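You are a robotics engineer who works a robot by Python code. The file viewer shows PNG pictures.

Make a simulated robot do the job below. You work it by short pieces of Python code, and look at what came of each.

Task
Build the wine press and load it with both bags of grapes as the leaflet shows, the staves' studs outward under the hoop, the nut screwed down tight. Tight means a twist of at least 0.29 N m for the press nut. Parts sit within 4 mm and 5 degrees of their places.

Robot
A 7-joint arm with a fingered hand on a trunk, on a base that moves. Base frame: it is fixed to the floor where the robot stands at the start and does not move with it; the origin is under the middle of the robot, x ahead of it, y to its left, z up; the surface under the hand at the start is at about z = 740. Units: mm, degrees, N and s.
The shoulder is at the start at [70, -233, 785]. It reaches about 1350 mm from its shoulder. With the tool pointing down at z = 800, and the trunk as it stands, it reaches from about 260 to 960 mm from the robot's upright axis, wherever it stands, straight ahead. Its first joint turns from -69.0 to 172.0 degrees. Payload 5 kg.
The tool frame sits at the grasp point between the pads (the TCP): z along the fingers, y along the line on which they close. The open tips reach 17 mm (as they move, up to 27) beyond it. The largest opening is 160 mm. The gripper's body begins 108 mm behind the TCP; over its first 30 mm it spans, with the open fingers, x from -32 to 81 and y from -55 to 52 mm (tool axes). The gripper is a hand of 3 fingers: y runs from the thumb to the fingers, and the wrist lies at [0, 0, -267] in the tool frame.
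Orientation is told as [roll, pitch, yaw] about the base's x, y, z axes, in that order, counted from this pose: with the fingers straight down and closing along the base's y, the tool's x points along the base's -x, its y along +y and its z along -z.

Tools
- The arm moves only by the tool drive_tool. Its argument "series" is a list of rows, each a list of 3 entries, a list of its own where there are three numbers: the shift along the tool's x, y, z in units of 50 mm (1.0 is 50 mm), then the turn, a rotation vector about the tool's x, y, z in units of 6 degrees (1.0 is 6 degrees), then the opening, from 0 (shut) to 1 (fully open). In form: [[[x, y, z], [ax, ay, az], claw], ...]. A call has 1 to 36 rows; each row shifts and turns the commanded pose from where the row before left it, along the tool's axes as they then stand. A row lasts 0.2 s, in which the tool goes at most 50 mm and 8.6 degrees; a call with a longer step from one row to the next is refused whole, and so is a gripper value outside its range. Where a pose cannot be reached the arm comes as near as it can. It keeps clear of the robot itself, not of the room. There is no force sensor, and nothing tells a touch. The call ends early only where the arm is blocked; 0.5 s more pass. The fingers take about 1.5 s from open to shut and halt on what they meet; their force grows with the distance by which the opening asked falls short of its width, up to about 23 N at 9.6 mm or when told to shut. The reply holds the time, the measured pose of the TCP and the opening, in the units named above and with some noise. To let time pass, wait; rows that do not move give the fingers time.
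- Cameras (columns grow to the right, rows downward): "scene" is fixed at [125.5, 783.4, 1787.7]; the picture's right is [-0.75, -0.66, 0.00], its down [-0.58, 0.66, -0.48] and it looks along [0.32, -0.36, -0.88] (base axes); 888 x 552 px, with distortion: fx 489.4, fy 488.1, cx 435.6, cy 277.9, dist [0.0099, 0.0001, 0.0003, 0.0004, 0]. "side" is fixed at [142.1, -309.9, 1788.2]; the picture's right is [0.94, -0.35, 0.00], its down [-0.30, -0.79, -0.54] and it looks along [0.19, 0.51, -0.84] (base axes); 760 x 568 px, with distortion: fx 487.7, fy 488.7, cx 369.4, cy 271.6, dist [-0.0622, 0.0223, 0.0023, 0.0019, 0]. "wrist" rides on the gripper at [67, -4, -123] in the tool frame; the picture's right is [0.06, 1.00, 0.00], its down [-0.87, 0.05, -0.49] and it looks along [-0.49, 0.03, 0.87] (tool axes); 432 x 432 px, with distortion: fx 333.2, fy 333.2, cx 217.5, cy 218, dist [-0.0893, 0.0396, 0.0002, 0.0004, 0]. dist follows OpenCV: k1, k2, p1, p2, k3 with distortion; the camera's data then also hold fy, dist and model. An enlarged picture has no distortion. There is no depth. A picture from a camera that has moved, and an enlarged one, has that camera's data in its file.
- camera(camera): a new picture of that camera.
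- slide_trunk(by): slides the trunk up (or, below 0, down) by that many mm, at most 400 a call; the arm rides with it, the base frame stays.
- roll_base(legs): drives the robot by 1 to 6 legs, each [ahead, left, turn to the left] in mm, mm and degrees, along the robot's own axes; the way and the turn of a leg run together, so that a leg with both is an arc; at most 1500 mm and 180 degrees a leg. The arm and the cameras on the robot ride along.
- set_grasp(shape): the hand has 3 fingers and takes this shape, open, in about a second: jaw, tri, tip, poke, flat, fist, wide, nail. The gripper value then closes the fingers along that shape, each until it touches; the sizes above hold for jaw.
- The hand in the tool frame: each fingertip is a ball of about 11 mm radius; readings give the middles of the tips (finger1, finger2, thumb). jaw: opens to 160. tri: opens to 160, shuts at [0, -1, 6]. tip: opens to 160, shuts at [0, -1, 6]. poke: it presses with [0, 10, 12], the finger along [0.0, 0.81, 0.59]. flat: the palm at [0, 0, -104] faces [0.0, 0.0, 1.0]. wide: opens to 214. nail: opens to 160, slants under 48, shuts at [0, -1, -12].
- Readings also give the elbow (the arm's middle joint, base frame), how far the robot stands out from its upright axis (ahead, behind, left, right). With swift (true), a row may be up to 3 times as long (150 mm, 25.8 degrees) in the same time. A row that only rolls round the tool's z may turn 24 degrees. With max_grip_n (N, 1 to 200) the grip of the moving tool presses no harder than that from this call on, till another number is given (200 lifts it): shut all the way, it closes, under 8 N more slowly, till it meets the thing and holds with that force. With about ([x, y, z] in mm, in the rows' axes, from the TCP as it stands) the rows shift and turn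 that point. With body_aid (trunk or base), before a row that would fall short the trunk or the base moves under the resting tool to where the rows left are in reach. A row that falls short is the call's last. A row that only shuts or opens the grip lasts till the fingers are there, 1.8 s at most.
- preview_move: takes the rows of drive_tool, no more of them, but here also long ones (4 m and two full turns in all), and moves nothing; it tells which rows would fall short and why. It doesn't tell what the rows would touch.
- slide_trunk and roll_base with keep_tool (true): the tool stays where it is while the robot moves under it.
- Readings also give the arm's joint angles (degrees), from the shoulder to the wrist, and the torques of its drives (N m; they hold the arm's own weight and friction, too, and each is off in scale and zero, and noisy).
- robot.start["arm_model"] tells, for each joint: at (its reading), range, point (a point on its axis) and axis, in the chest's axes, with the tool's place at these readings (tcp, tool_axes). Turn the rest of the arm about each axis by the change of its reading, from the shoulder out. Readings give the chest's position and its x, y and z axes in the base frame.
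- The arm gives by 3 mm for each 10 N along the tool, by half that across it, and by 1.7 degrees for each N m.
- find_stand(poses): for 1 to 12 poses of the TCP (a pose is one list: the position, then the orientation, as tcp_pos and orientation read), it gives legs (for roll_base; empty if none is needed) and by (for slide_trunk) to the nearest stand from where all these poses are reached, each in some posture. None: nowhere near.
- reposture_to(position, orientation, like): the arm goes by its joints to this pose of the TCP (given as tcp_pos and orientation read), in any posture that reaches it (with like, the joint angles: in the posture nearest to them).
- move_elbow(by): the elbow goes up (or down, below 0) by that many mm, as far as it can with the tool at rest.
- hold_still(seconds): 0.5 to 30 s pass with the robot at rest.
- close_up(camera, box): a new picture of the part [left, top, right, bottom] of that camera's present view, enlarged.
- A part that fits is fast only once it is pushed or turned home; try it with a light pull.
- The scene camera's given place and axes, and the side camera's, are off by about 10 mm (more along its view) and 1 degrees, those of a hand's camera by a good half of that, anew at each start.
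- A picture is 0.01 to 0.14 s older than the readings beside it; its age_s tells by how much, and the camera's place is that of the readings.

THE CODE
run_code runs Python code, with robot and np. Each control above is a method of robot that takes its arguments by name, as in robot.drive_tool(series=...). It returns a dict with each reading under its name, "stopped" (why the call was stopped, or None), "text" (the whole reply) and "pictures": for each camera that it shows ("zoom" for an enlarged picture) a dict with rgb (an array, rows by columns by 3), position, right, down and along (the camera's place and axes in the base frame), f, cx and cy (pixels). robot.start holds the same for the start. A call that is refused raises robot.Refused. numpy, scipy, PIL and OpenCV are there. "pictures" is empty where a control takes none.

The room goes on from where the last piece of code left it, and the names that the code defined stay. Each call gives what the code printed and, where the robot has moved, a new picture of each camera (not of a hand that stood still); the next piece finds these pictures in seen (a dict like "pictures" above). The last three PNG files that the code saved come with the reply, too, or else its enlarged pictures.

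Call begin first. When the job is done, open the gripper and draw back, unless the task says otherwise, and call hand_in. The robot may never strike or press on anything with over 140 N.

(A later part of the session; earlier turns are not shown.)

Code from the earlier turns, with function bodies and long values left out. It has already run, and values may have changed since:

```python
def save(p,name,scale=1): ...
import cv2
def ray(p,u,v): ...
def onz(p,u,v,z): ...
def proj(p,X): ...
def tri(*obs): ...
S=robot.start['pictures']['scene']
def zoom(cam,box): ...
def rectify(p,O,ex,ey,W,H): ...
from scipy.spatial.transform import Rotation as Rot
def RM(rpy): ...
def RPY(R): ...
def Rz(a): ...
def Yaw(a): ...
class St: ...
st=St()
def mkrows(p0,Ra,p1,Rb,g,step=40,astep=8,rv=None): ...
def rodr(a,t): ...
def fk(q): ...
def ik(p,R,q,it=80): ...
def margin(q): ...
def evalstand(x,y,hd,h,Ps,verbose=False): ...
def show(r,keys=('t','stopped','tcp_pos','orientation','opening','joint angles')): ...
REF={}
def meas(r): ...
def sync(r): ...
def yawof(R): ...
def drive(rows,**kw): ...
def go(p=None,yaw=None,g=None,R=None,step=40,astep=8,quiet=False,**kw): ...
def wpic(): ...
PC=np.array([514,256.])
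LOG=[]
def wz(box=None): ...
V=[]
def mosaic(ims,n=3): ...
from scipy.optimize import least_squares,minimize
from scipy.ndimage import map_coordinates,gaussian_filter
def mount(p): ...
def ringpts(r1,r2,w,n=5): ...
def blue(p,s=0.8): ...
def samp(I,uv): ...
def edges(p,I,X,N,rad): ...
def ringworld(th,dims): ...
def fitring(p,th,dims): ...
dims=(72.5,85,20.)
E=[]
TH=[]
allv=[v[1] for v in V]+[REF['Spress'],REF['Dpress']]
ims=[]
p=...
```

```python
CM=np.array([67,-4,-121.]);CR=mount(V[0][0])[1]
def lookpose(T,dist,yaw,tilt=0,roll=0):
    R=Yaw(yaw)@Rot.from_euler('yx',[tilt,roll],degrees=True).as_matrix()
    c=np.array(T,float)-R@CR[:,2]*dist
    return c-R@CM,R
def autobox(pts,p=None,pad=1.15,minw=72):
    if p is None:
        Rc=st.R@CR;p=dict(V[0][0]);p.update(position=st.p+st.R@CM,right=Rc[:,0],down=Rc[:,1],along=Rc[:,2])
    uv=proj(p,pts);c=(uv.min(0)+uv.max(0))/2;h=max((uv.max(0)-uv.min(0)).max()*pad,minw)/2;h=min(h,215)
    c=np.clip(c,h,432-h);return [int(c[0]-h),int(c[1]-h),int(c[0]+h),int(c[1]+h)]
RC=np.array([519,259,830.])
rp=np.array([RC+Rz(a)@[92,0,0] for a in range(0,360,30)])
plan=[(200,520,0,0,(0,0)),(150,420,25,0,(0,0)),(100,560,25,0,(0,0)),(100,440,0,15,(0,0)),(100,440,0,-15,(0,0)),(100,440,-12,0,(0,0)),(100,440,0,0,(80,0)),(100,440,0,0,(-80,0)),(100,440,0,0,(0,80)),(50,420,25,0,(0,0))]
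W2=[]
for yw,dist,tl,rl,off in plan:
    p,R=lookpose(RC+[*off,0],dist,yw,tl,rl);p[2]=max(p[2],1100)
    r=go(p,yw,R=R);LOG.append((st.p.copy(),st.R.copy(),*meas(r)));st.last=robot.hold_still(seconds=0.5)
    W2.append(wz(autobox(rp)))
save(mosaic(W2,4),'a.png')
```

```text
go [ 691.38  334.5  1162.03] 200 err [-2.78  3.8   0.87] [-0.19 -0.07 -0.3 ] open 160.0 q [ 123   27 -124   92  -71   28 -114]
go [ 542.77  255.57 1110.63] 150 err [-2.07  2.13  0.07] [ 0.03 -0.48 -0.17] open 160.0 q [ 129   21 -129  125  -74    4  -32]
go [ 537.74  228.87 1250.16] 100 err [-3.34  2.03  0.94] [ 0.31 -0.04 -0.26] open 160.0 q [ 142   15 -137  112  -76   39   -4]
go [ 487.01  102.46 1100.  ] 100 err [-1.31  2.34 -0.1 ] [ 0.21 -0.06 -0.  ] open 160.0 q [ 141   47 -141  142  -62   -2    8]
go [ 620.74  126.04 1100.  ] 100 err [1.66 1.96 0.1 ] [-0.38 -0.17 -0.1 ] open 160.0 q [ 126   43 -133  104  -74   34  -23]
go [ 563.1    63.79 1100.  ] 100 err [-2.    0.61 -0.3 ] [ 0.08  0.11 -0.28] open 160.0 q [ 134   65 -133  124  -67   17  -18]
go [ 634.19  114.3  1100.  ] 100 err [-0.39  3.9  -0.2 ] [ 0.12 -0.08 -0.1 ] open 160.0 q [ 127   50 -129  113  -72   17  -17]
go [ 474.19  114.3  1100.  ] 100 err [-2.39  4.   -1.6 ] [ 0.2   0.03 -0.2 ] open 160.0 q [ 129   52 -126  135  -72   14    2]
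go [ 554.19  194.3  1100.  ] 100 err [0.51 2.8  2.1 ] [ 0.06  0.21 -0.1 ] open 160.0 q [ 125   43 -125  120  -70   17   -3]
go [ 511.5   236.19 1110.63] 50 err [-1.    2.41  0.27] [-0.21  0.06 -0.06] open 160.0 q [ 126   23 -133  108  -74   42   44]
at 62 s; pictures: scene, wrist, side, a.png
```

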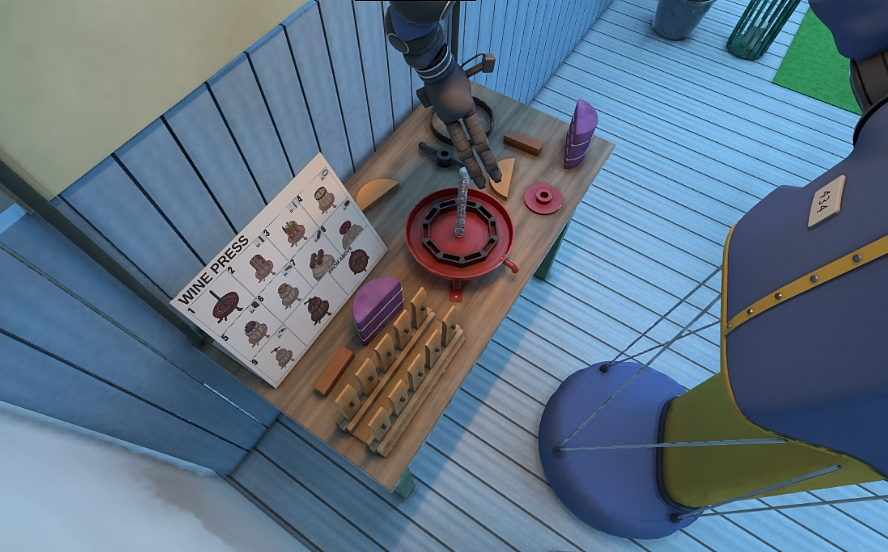

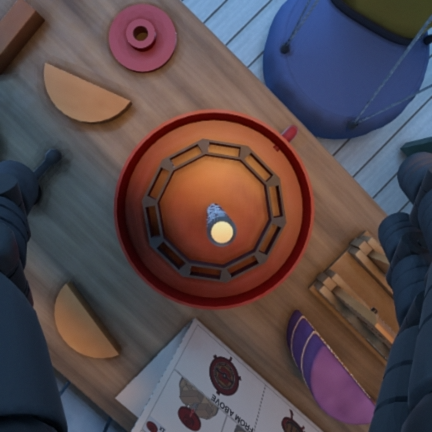

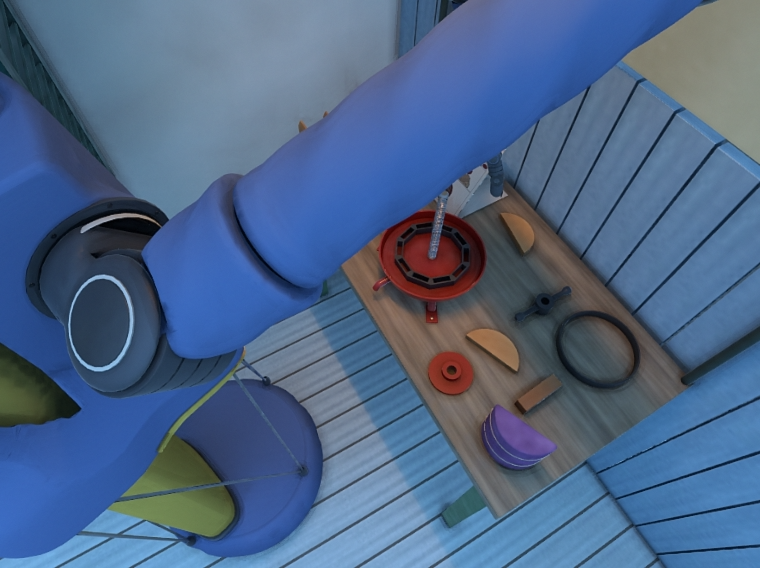

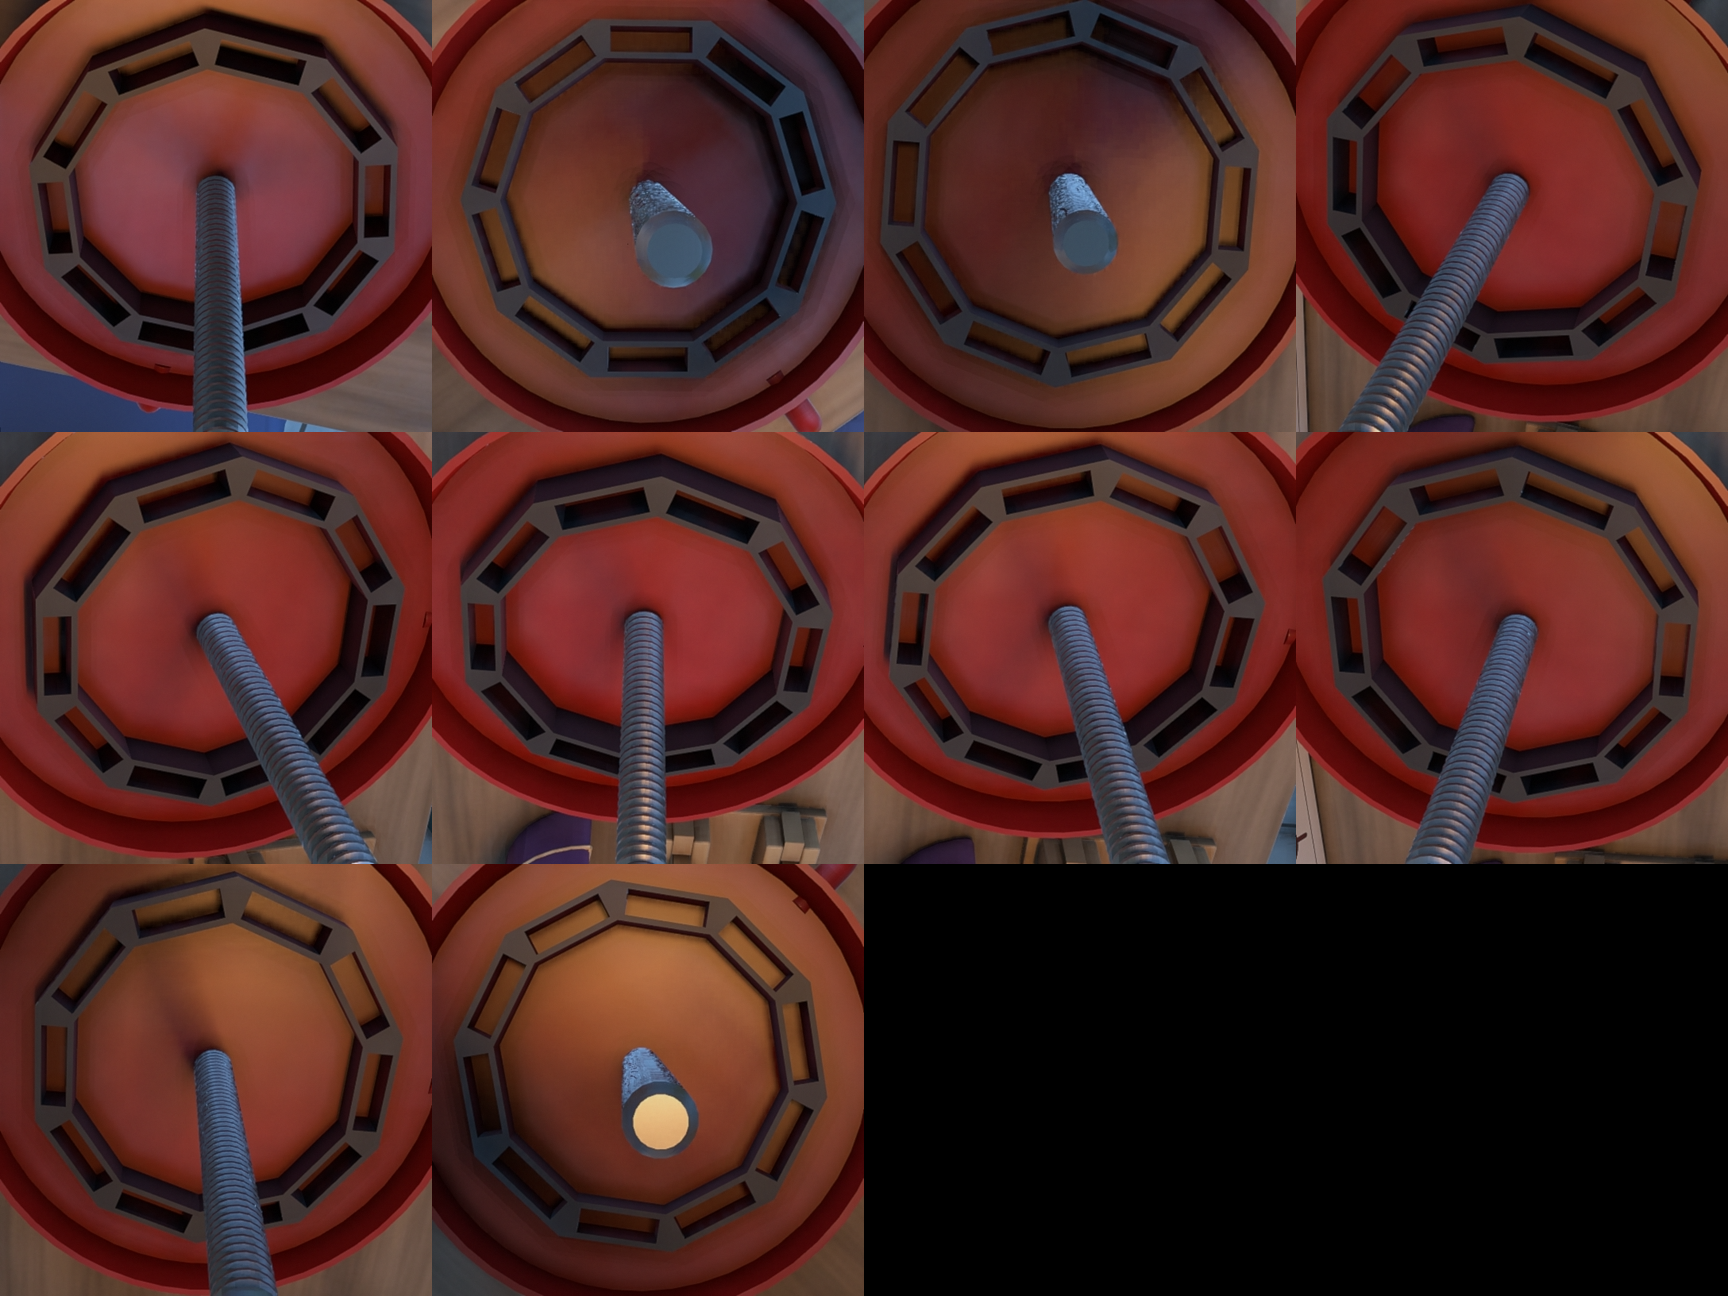

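```python
WV=[v[1] for v in V]+W2
E=[]
for p in WV:
    off=Rz(p['yaw'])@[-7.5,-3,0]
    t,e=fitring(p,np.array([520+off[0],260+off[1],827,8.4]),dims);E.append(e);print(t,e[2].sum(),end='; ')
print()
# offset of my tracked command vs readings
er=np.array([Rot.from_matrix(l[3]@l[1].T).as_rotvec(degrees=True) for l in LOG]);ep=np.array([l[2]-l[0] for l in LOG])
print('rot',er.mean(0),er.std(0),'pos',ep.mean(0),ep.std(0))
ROFF=Rot.from_rotvec(er.mean(0),degrees=True).as_matrix();TOFF=np.mean([l[2]-ROFF@l[0] for l in LOG],0)
print('res',np.std([l[2]-ROFF@l[0]-TOFF for l in LOG],0))
def setcam(p,pos,Rc):
    q={k:v for k,v in p.items()};q.update(position=pos,right=Rc[:,0],down=Rc[:,1],along=Rc[:,2]);return q
def rv(x): return Rot.from_rotvec(x,degrees=True).as_matrix()
def toolpose(p,mode):
    if mode=='cmd': return ROFF@p['cp']+TOFF,ROFF@p['cR']
    if mode=='meas': return p['mp'],p['mR']
    Rc=np.array([p['right'],p['down'],p['along']]).T;R=Rc@CR.T;return p['position']-R@CM,R
def resid(x,mode,per=False):
    X,N=ringworld(x[6:10],x[10:13]);out=[]
    for p,e in zip(WV,E):
        tp,tR=toolpose(p,mode);q=setcam(p,tp+tR@(CM+x[:3]),tR@CR@rv(x[3:6]))
        out.append((((proj(q,X)-e[0])*e[1]).sum(1)*400/p['f'])[e[2]])
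    return out if per else np.concatenate(out)
sol={}
for mode in ('cmd','meas','pic'):
    s=least_squares(resid,np.r_[np.zeros(6),520,260,827,8.4,dims],args=(mode,),loss='soft_l1',f_scale=1.0);sol[mode]=s.x
    print(mode,s.x,np.array([np.sqrt(np.mean(r**2)) for r in resid(s.x,mode,True)]))
```

```text
[512.85 256.57 827.15   8.45] 133; [518.01 251.72 827.33   8.49] 134; [523.79 252.05 827.03   8.48] 135; [527.45 258.19 826.37   8.42] 131; [526.11 264.79 827.16   8.62] 132; [519.43 268.25 825.47   8.42] 134; [526.65 263.21 827.57   8.49] 133; [526.29 258.65 828.91   8.63] 140; [524.91 252.17 831.81   8.43] 140; [522.59 251.6  828.56   8.32] 135; [524.48 253.71 825.36   8.49] 136; [523.9  253.62 825.38   8.35] 136; [526.12 253.1  826.38   8.4 ] 134; [521.49 251.99 828.18   8.5 ] 135; [523.85 252.1  827.39   8.38] 131; [518.45 253.8  830.5    8.49] 135; 
rot [ 0.   -0.09 -0.15] [0.19 0.18 0.11] pos [-1.5   2.35  0.61] [1.22 1.19 1.11]
res [1.3  1.25 1.06]
cmd [ -3.97  -6.25   0.83  -0.74   0.99   0.35 519.54 260.56 830.09   8.38  72.59  84.74  19.83] [0.61 1.04 1.   0.71 0.6  0.95 0.58 0.61 0.63 0.77 1.59 0.77 1.02 0.32 0.69 0.81]
meas [  0.03  -1.96  -5.01  -0.68   0.47   0.23 519.32 260.41 828.14   8.36  74.01  86.43  20.25] [0.35 0.63 1.03 0.49 0.42 0.59 0.39 0.89 0.28 0.39 0.2  0.46 0.41 0.87 0.39 0.89]
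pic [ -1.39   1.3   -3.83  -0.32   0.14   0.05 520.14 259.57 824.43   8.47  74.18  86.64  20.28] [0.32 0.61 0.32 0.29 0.37 1.12 1.03 0.23 0.65 0.51 0.5  0.65 0.44 0.62 1.19 0.53]
at 62 s; pictures: none, as the robot has not moved
```

```python
def bundle_res(x):
    X,N=ringworld(x[6:10],x[10:13]);out=[x[:3]/4,x[3:6]/0.5]
    for i,(p,e) in enumerate(zip(WV,E)):
        d=x[13+6*i:19+6*i];tp=p['mp']+d[:3];tR=rv(d[3:])@p['mR']
        q=setcam(p,tp+tR@(CM+x[:3]),tR@CR@rv(x[3:6]))
        out.append((((proj(q,X)-e[0])*e[1]).sum(1))[e[2]]/0.8)
        for mode,sp,sr in (('cmd',1.1,.16),('meas',.8,.08),('pic',.8,.08)):
            a,b=toolpose(p,mode);out+=[(a-tp)/sp,Rot.from_matrix(b@tR.T).as_rotvec(degrees=True)/sr]
    return np.concatenate(out)
s=least_squares(bundle_res,np.r_[sol['meas'],np.zeros(6*len(WV))],loss='soft_l1',f_scale=1.5)
print(s.x[:13]);print(np.sqrt(np.diag(np.linalg.inv(s.jac.T@s.jac)))[:13])
for mode in ('cmd','meas','pic'):
    dd=[]
    for i,p in enumerate(WV):
        d=s.x[13+6*i:19+6*i];tp=p['mp']+d[:3];tR=rv(d[3:])@p['mR'];a,b=toolpose(p,mode);dd.append(np.r_[a-tp,Rot.from_matrix(b@tR.T).as_rotvec(degrees=True)])
    print(mode,np.mean(dd,0),np.std(dd,0))
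print(np.array([toolpose(p,'pic')[0]-p['mp'] for p in WV]))
BS=s.x.copy()
```

```text
[ -1.71  -1.1   -4.58  -0.46   0.4    0.25 519.5  260.08 827.6    8.32  73.84  86.24  20.2 ]
[0.72 0.63 1.4  0.04 0.08 0.14 0.2  0.2  0.82 0.16 0.23 0.27 0.07]
cmd [-0.24  0.18  0.04 -0.02 -0.01  0.  ] [0.95 0.95 0.92 0.14 0.09 0.1 ]
meas [-0.38  0.31  0.02 -0.01 -0.01  0.  ] [0.34 0.63 0.57 0.05 0.07 0.07]
pic [ 0.58 -0.42 -0.08  0.02 -0.   -0.  ] [0.69 0.71 0.56 0.05 0.04 0.04]
[[ 2.04 -1.44 -0.38]
 [ 1.77 -2.13 -0.16]
 [ 1.86  0.47 -0.99]
 [ 0.32 -0.44 -0.17]
 [ 0.8   0.13 -0.29]
 [ 0.67 -0.5  -1.5 ]
 [ 0.7  -2.78  1.31]
 [-0.1  -0.5  -1.02]
 [ 0.93  0.07 -0.05]
 [-0.06 -1.41  1.31]
 [ 2.09  0.07 -1.07]
 [ 1.04  0.05 -0.09]
 [ 1.59 -0.9   1.56]
 [-0.69 -2.25  0.31]
 [ 0.63 -1.38 -1.11]
 [ 1.74  1.36  0.71]]
at 62 s; pictures: none, as the robot has not moved
```

```python
st.p=ROFF@st.p+TOFF;st.R=ROFF@st.R
CMn,CRn=CM.copy(),CR.copy()
CMc=CMn+BS[:3];CRc=CRn@rv(BS[3:6])
PICOFF=np.array([67.3,-4.3,-121.])
RING=BS[6:10].copy();DIMS=BS[10:13].copy()
def calib(p,usecmd=True):
    Rc=np.array([p['right'],p['down'],p['along']]).T;R1=Rc@CRn.T;p1=p['position']-R1@CMn
    ws=[.4,.4,.2] if usecmd else [.5,.5,0]
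    tp=ws[0]*p1+ws[1]*p['mp']+ws[2]*p['cp']
    tR=Rot.from_matrix([R1,p['mR'],p['cR']]).mean([.5,.4,.1] if usecmd else [.5,.5,0]).as_matrix()
    q=setcam(p,tp+tR@CMc,tR@CRc);q['tp']=tp;q['tR']=tR;return q
def W(box=None,usecmd=True): return calib(wz(box),usecmd)
def settle(t=0.5): st.last=robot.hold_still(seconds=t);return st.last
def look(T,dist,yaw,tilt=0,roll=0,zmin=1090):
    p,R=lookpose(T,dist,yaw,tilt,roll);p[2]=max(p[2],zmin);go(p,yaw,R=R);settle()
go([480,400,1130],50)
look([385,590,860],380,8,0,zmin=1030);A1=W();A1z=W([60,90,330,360])
look([385,590,860],380,98,25,zmin=1030);A2=W()
save(mosaic([A1,A1z,A2]),'a.png',1.4)
```

```text
go [ 480.  400. 1130.] 50 err [ 4.  -2.6  1.5] [-0.01  0.14 -0.3 ] open 160.0 q [ 125   22 -121  113  -62   24   64]
go [ 268.02  565.8  1070.06] 8 err [-1.92  0.2   1.14] [ 0.2   0.03 -0.2 ] open 160.0 q [ 115    0 -107  112  -65   17  129]
go [ 395.29  571.99 1100.76] 98 err [ 0.61  0.71 -0.66] [-0.1  -0.01 -0.4 ] open 160.0 q [ 125  -18 -130   86  -70   47   15]
at 70 s; pictures: scene, wrist, side, a.png
```

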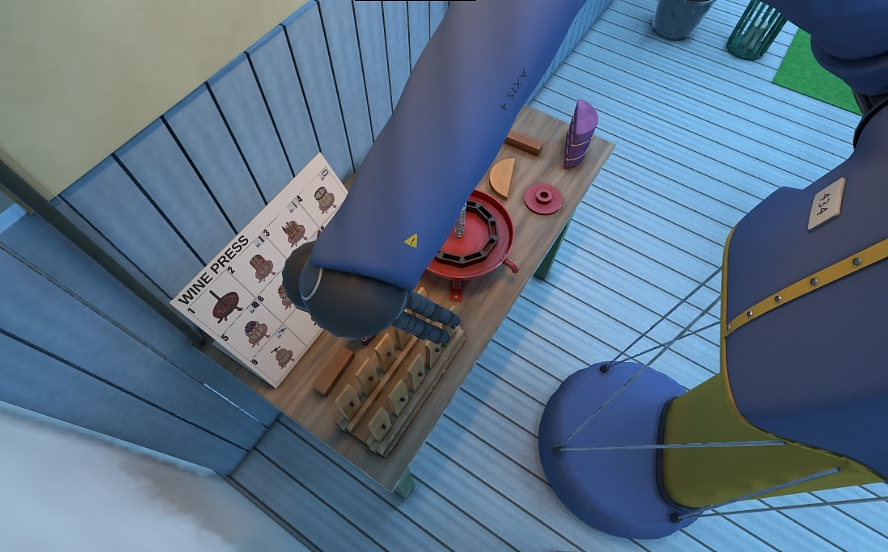

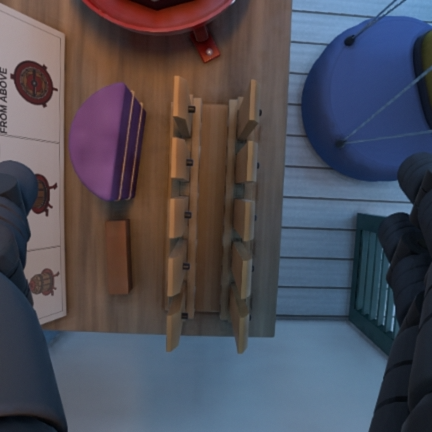

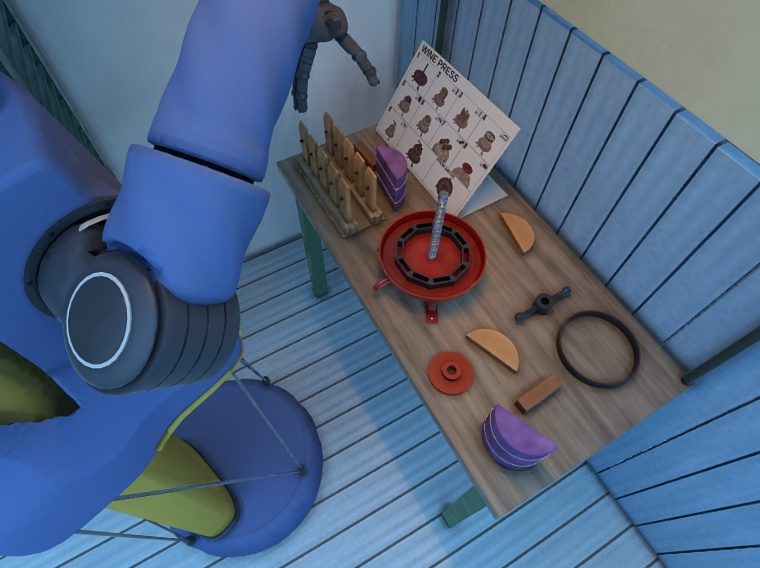

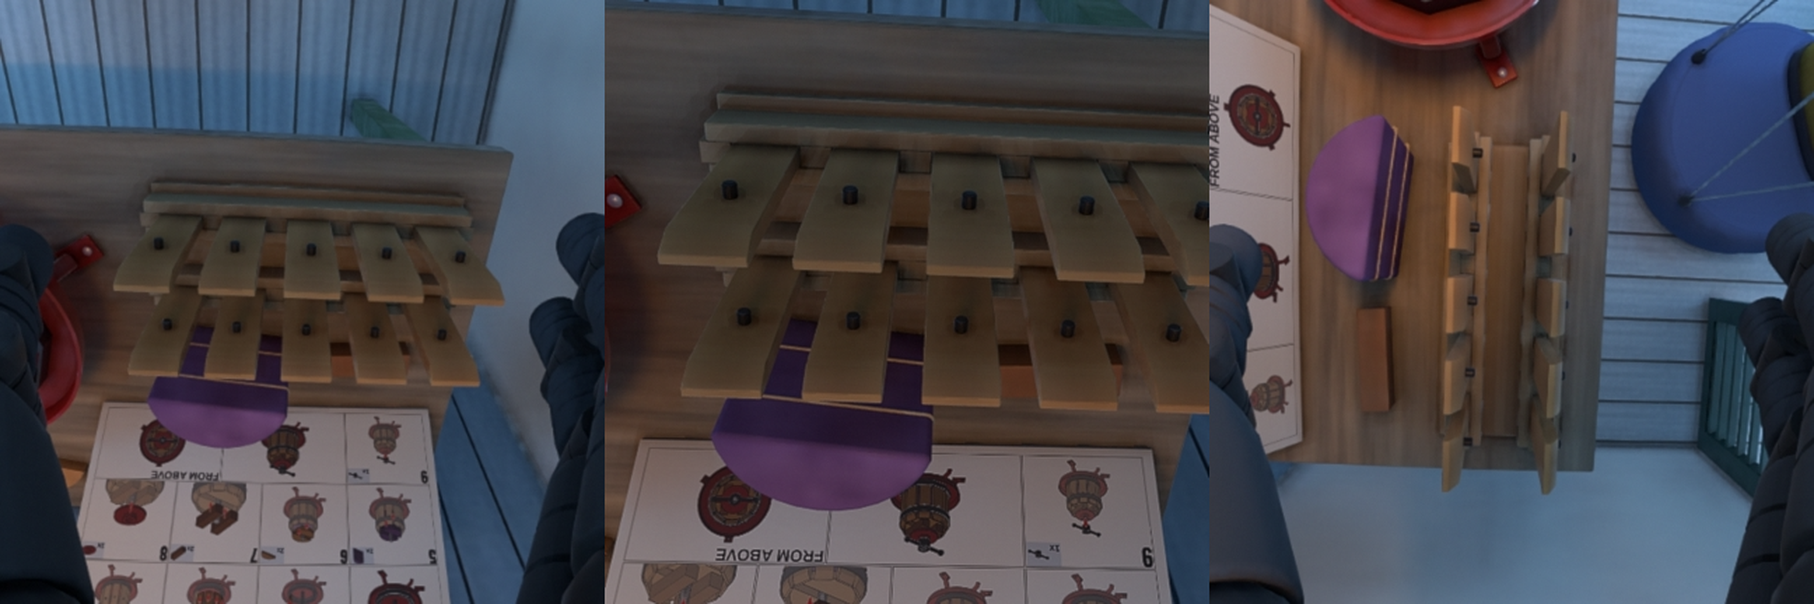

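```python
A2a=W([150,60,290,200]);A2b=W([150,130,290,270]);A2c=W([140,220,280,360])
look([385,590,860],380,98,0,zmin=1030);A3=W();A3a=W([140,90,300,250]);A3b=W([120,220,310,410])
save(mosaic([A2a,A2b,A2c,A3,A3a,A3b]),'a.png',1.4)
save(REF['Drack'],'b.png');save(REF['Drack2'],'c.png')
```

```text
go [ 409.2   473.02 1070.06] 98 err [ 0.4  -3.12 -1.86] [ 0.21 -0.07 -0.1 ] open 160.0 q [ 124   10 -124  114  -52   20   27]
at 72 s; pictures: scene, wrist, side, a.png, b.png, c.png
```

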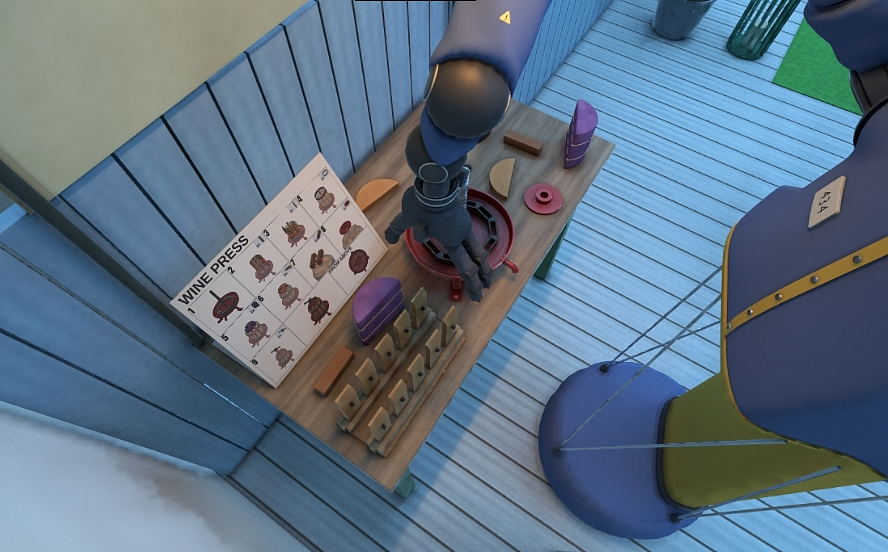

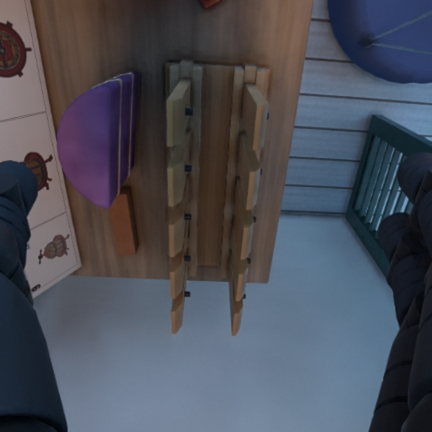

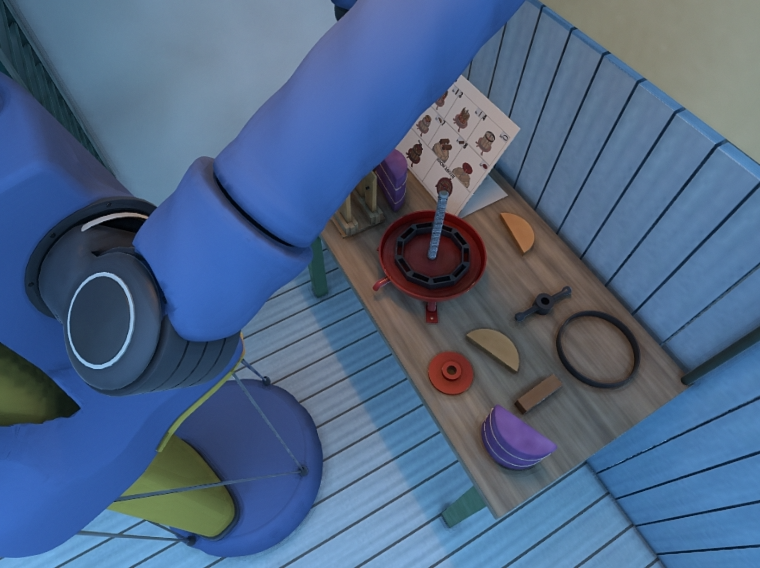

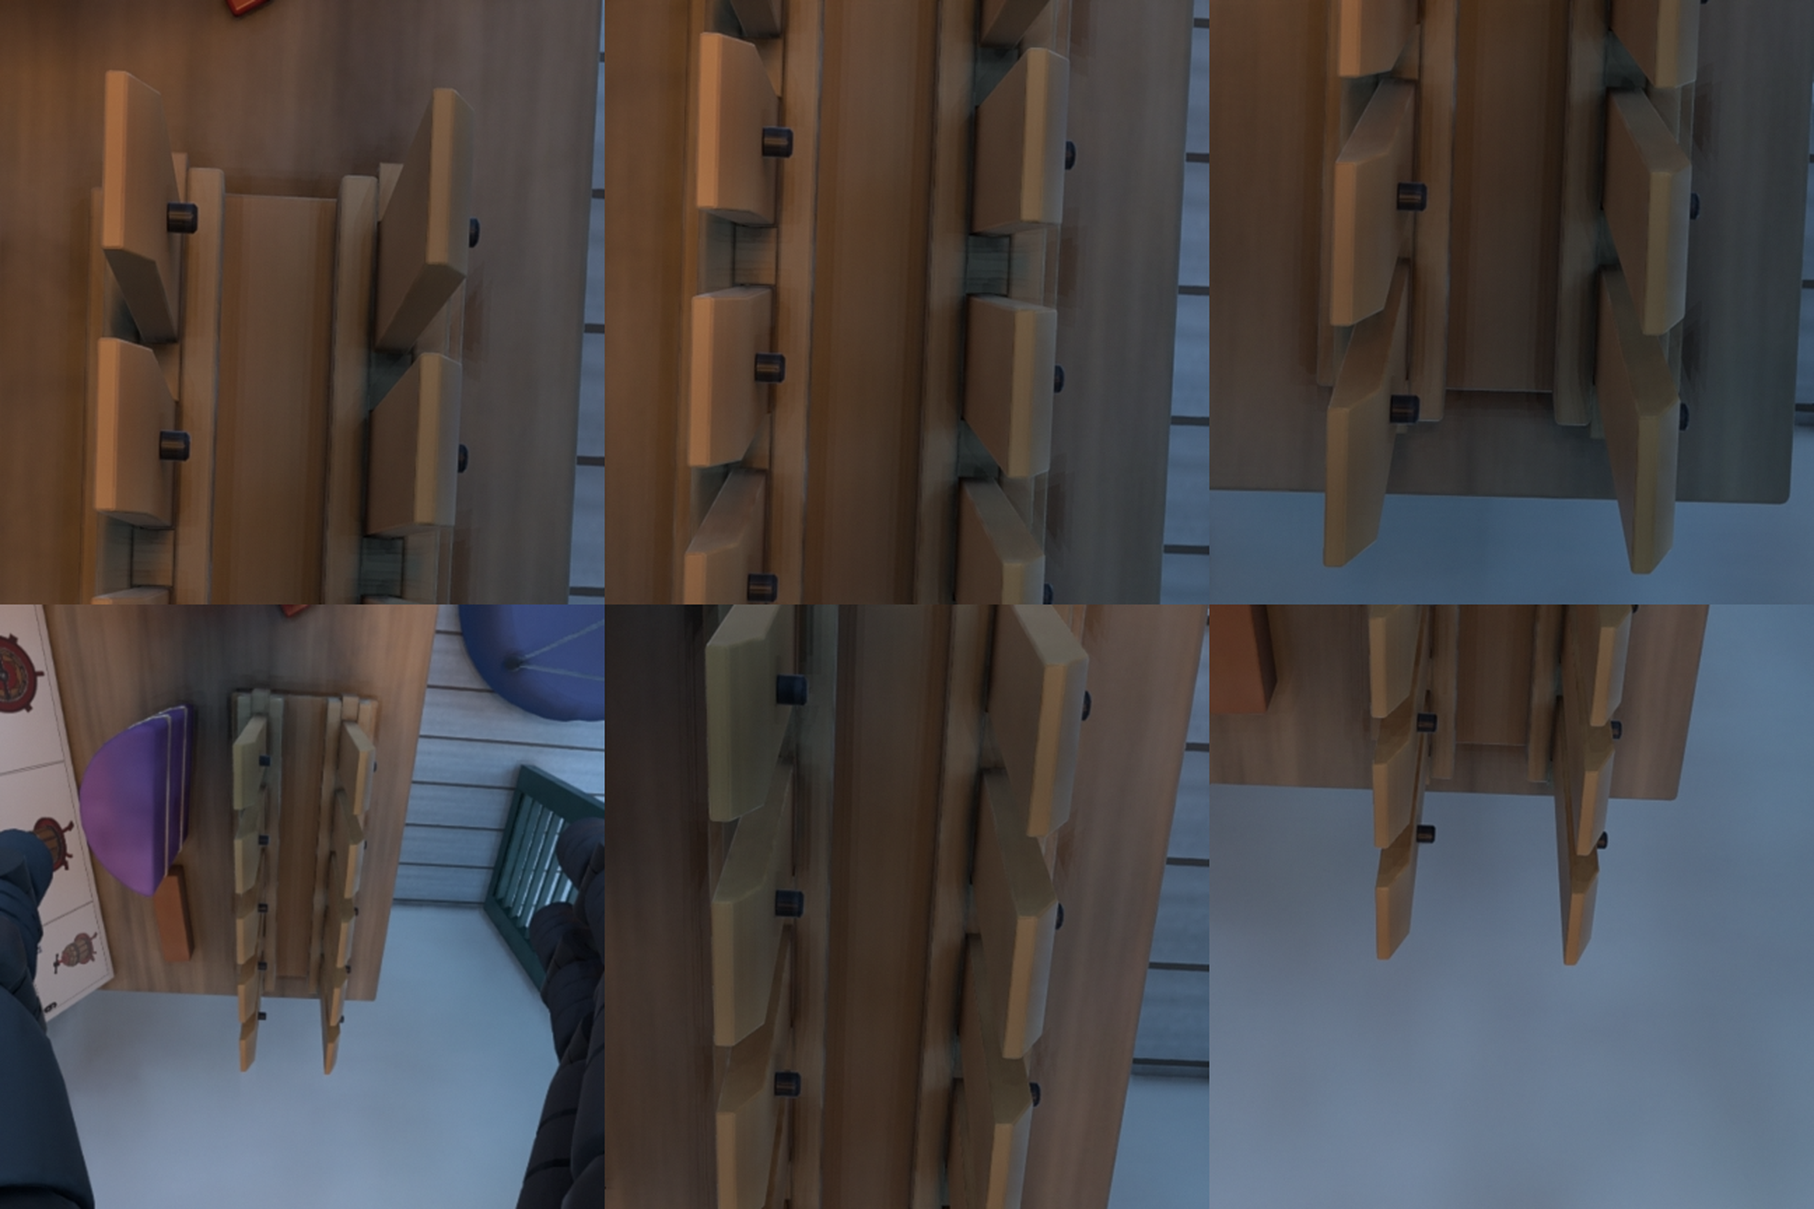

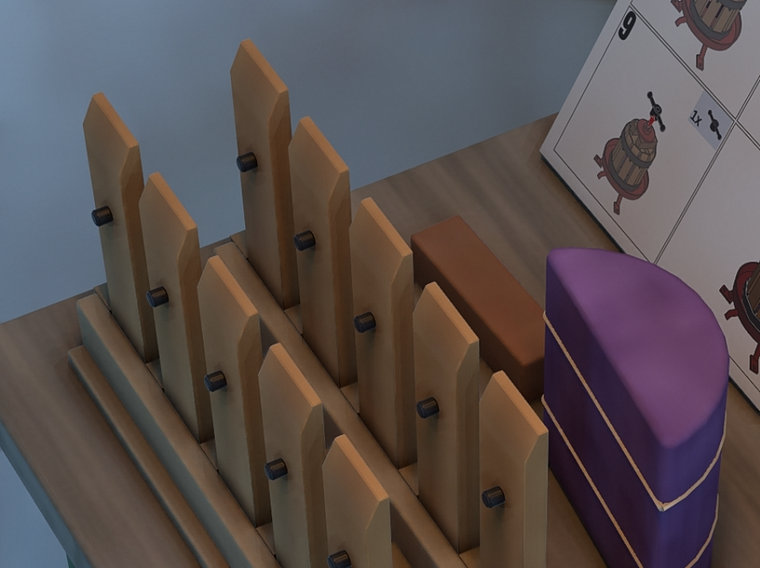

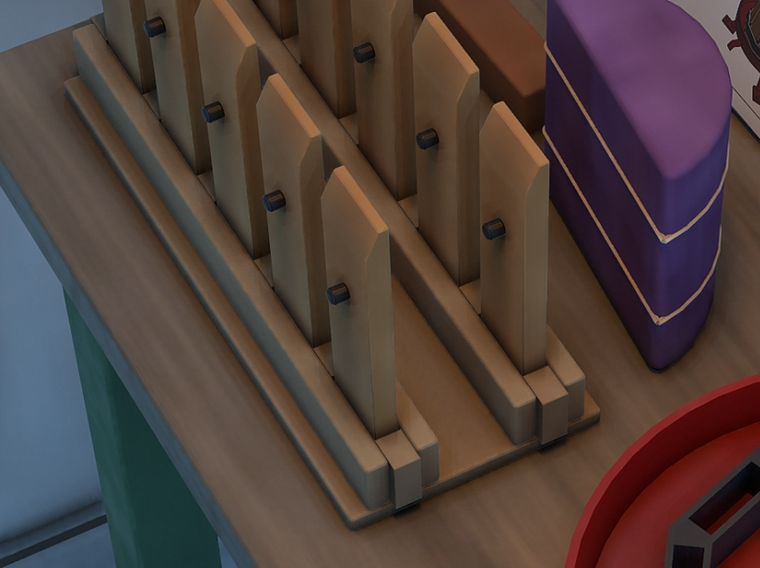

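```python
def mo(p,u,v,col,row,s=1.4): return (p,(u+.5)/s-.5-432*col,(v+.5)/s-.5-432*row)
pts={}
pts['b1 near in']=tri(mo(A2a,106,70,0,0),mo(A3a,707,645,1,1),mo(A1z,681,396,1,0))
pts['b1 far in']=tri(mo(A2a,103,247,0,0),mo(A3a,709,821,1,1),mo(A1z,761,399,1,0))
pts['f1 near in']=tri(mo(A2a,435,88,0,0),mo(A3a,1044,665,1,1),mo(A1z,659,265,1,0))
pts['f1 far in']=tri(mo(A2a,426,262,0,0),mo(A3a,1029,836,1,1),mo(A1z,749,269,1,0))
pts['b5 far in']=tri(mo(A2c,1324,566,2,0),mo(A3b,1377,958,2,1),mo(A1,479,387,0,0))
pts['f5 far in']=tri(mo(A2c,1631,573,2,0),mo(A3b,1564,964,2,1),mo(A1,504,305,0,0))
pts['b1 stud']=tri(mo(A2a,196,218,0,0),mo(A3a,805,690,1,1),mo(A1z,743,313,1,0))
pts['b5 stud']=tri(mo(A2c,1418,409,2,0),mo(A3b,1434,834,2,1),mo(A1z,1174,328,1,0))
pts['table corner']=tri(mo(A2c,1789,502,2,0),mo(A3b,1677,799,2,1),mo(A1,512,153,0,0))
pts['rackbase b']=tri(mo(A2c,1450,390,2,0),mo(A3b,1455,744,2,1))
for k,v in pts.items(): print(k,v[0],v[1],Rz(-8.32)@v[0])
for u,v in [(128,70),(125,249),(455,89),(447,264)]: print(Rz(-8.32)@onz(*mo(A2a,u,v,0,0),pts['b1 near in'][0][2]))
```

```text
b1 near in [453.12 463.28 909.64] [0.7, 0.5, 0.4] [515.38 392.84 909.64]
b1 far in [447.31 502.39 909.99] [0.5, 0.5, 0.4] [515.3  432.37 909.99]
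f1 near in [379.19 452.84 910.3 ] [0.5, 0.3, 0.3] [440.72 393.2  910.3 ]
f1 far in [373.3  491.69 910.4 ] [0.9, 0.6, 0.8] [440.52 432.5  910.4 ]
b5 far in [412.96 740.07 908.76] [0.4, 0.3, 0.3] [515.7  672.53 908.76]
f5 far in [338.28 729.98 907.5 ] [0.6, 0.8, 0.7] [440.35 673.34 907.5 ]
b1 stud [431.45 480.16 859.69] [0.3, 0.2, 0.3] [496.39 412.67 859.69]
b5 stud [396.77 716.85 858.68] [0.3, 0.4, 0.6] [496.33 651.9  858.68]
table corner [253.71 774.44 738.94] [1.0, 0.7, 1.6] [363.1  729.57 738.94]
rackbase b [386.26 750.21 752.14] [0.8, 0.8] [490.75 686.42 752.14]
[511.02 392.13 909.64]
[510.47 432.01 909.64]
[436.13 392.43 909.64]
[435.99 431.82 909.64]
at 72 s; pictures: none, as the robot has not moved
```

```python
PHI=8.32
def T(u,v,z): return Rz(PHI)@np.array([u,v,z],float)
def Ti(p): return Rz(-PHI)@np.array(p,float)
go(T(435,412.7,1000),90+PHI,g=1.0)
r=go(g=0.22);r=settle();print(r['text'])
B1=W()
box=autobox([T(u,v,z) for u in (420,445) for v in (390,435) for z in (910,860)]);B1z=W(box)
save(mosaic([B1,B1z]),'a.png',2)
save(zoom('scene',[330,200,510,380]),'b.png')
```

```text
go [ 370.7  471.3 1000. ] 98.3 err [ 0.8  1.4 -2.4] [-0.03  0.2   0.08] open 160.0 q [ 118    7 -125  116  -51   13   31]
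go [ 370.7  471.3 1000. ] 98.3 err [-0.4 -1.  -2.4] [-0.01  0.1   0.08] open 35.3 q [ 118    7 -125  116  -51   13   31]
t: 77.7
tcp_pos: [370.4, 470.4, 997.7]
orientation: [0.1, 0.0, 98.4]
opening: 35.3
shape: jaw
fingertips: [[15.0, 28.1, 5.6], [-14.9, 27.8, 6.3], [0.3, -30.1, 4.5]]
joint angles: [118.4, 7.4, -124.9, 116.2, -51.0, 12.8, 31.2]
joint torques: [43.72, 6.62, 14.95, 0.11, 0.12, 0.33, 0.19]
elbow: [484.8, 139.4, 1610.7]
trunk travel left (down, up): [-753.0, 187.0]
robot x, y, heading: [-154.0, 146.6, 25.2]
stands out: [692.0, 280.0, 280.0, 371.0]
chest position: [-146.0, 149.6, 1363.6]
chest axes: [[0.9062, 0.4229, -0.0046], [-0.4229, 0.9062, 0.0018], [0.0049, 0.0003, 1.0]]
at 78 s; pictures: scene, wrist, side, b.png
```

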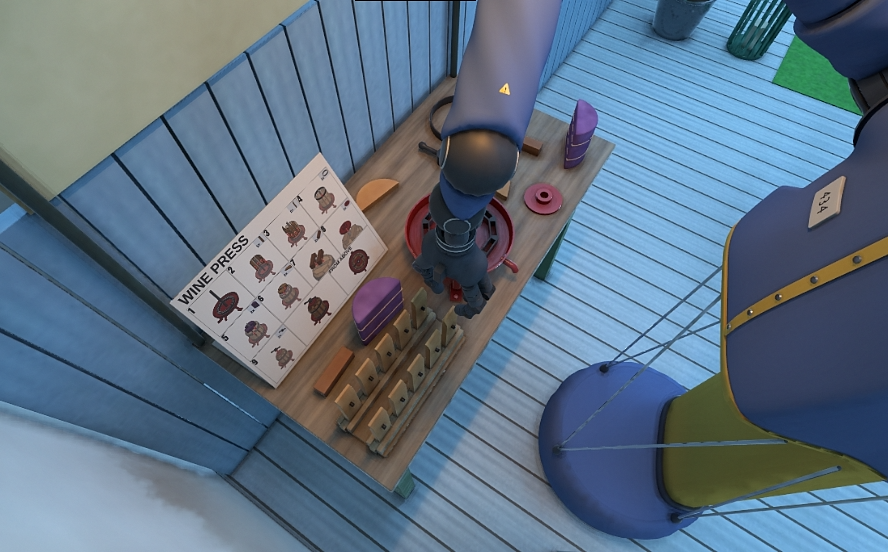

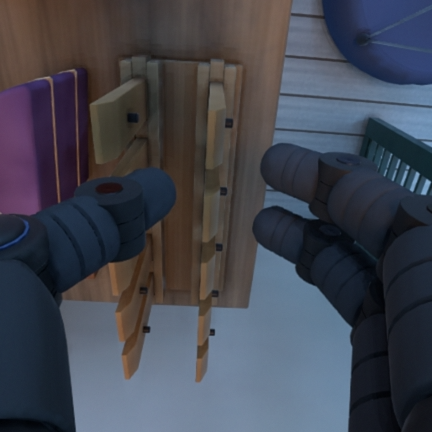

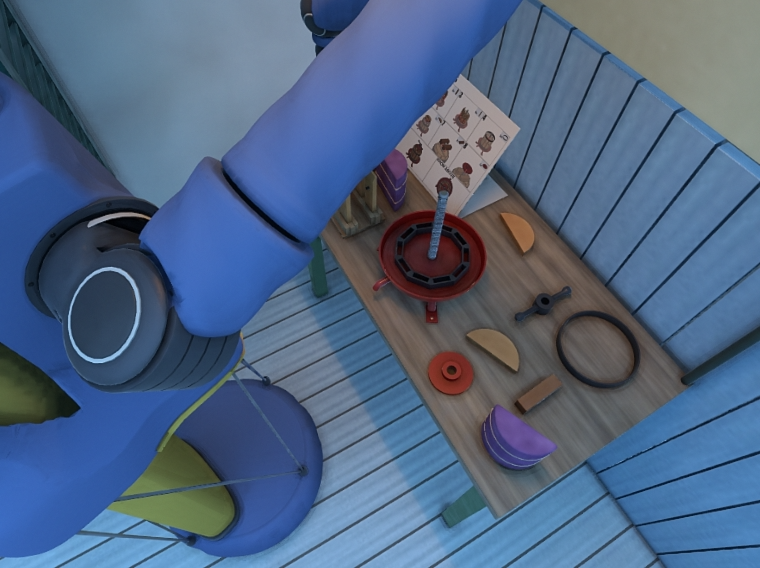

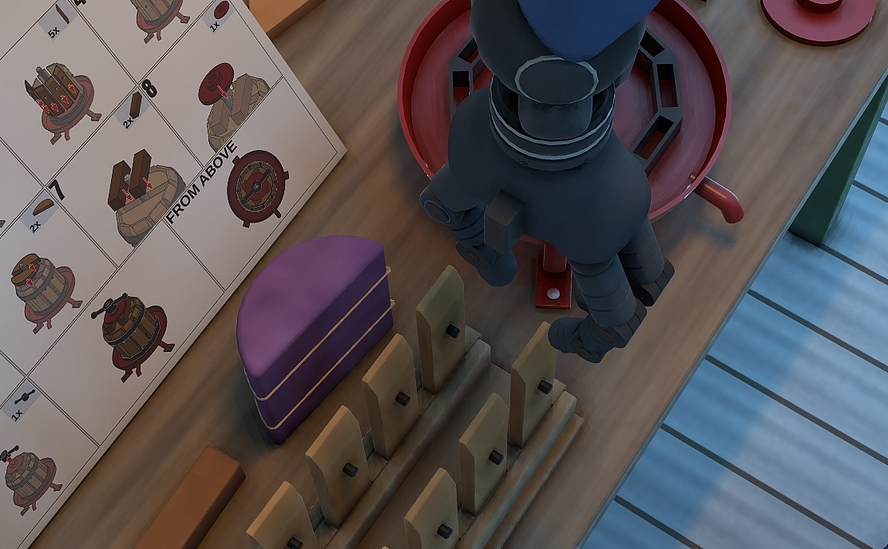

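```python
save(mosaic([B1,B1z],2),'a.png',2)
go(T(435,412.7,1120))
go([450,470,1200],136,R=Yaw(136)@rv([0,-25,0]))
HS={}
for g in (0.22,0.06):
    go(g=g,R=st.R);settle()
    uv=proj(S,[st.p-st.R[:,2]*60])[0]
    HS[g]=zoom('scene',[int(uv[0]-110),int(uv[1]-75),int(uv[0]+110),int(uv[1]+75)]);HS[g]['tp'],HS[g]['tR']=meas(st.last);print(st.last['fingertips'])
def handview(p,x=0):
    im,m=rectify(p,p['tp']+p['tR']@[x,-120,-160],p['tR']@[0,240,0],p['tR']@[0,0,200],720,600)
    im=np.clip(im*1.8,0,255).astype(np.uint8)
    for y in range(-100,101,20): cv2.line(im,((y+120)*3,0),((y+120)*3,600),(255,255,0) if y else (255,0,0),1)
    for z in range(-140,41,20): cv2.line(im,(0,(z+160)*3),(720,(z+160)*3),(255,255,0) if z else (255,0,0),1)
    return im
save(mosaic([handview(HS[0.22]),handview(HS[0.06])],2),'b.png')
```

```text
go [ 370.7  471.3 1120. ] 98.3 err [-3.3  0.6 -0.5] [0.08 0.11 0.08] open 35.4 q [ 128   10 -120  117  -54   23   31]
go [ 450.  470. 1200.] 136 err [-1.6 -0.5 -1.3] [-0.14 -0.14 -0.1 ] open 35.2 q [ 128   27 -122  110  -39   36  -17]
go [ 450.  470. 1200.] 136 err [-1.3 -0.9 -1.3] [-0.14 -0.14 -0.2 ] open 35.2 q [ 128   27 -122  110  -39   36  -17]
[[15.0, 28.1, 5.6], [-14.9, 27.8, 6.3], [0.3, -30.1, 4.5]]
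go [ 450.  470. 1200.] 136 err [-1.8 -0.5 -1.6] [-0.2  -0.08 -0.16] open 7.9 q [ 128   27 -122  110  -39   36  -17]
[[14.4, 13.9, 7.0], [-15.4, 14.2, 7.3], [0.5, -16.9, 5.4]]
at 84 s; pictures: scene, wrist, side, a.png, b.png
```

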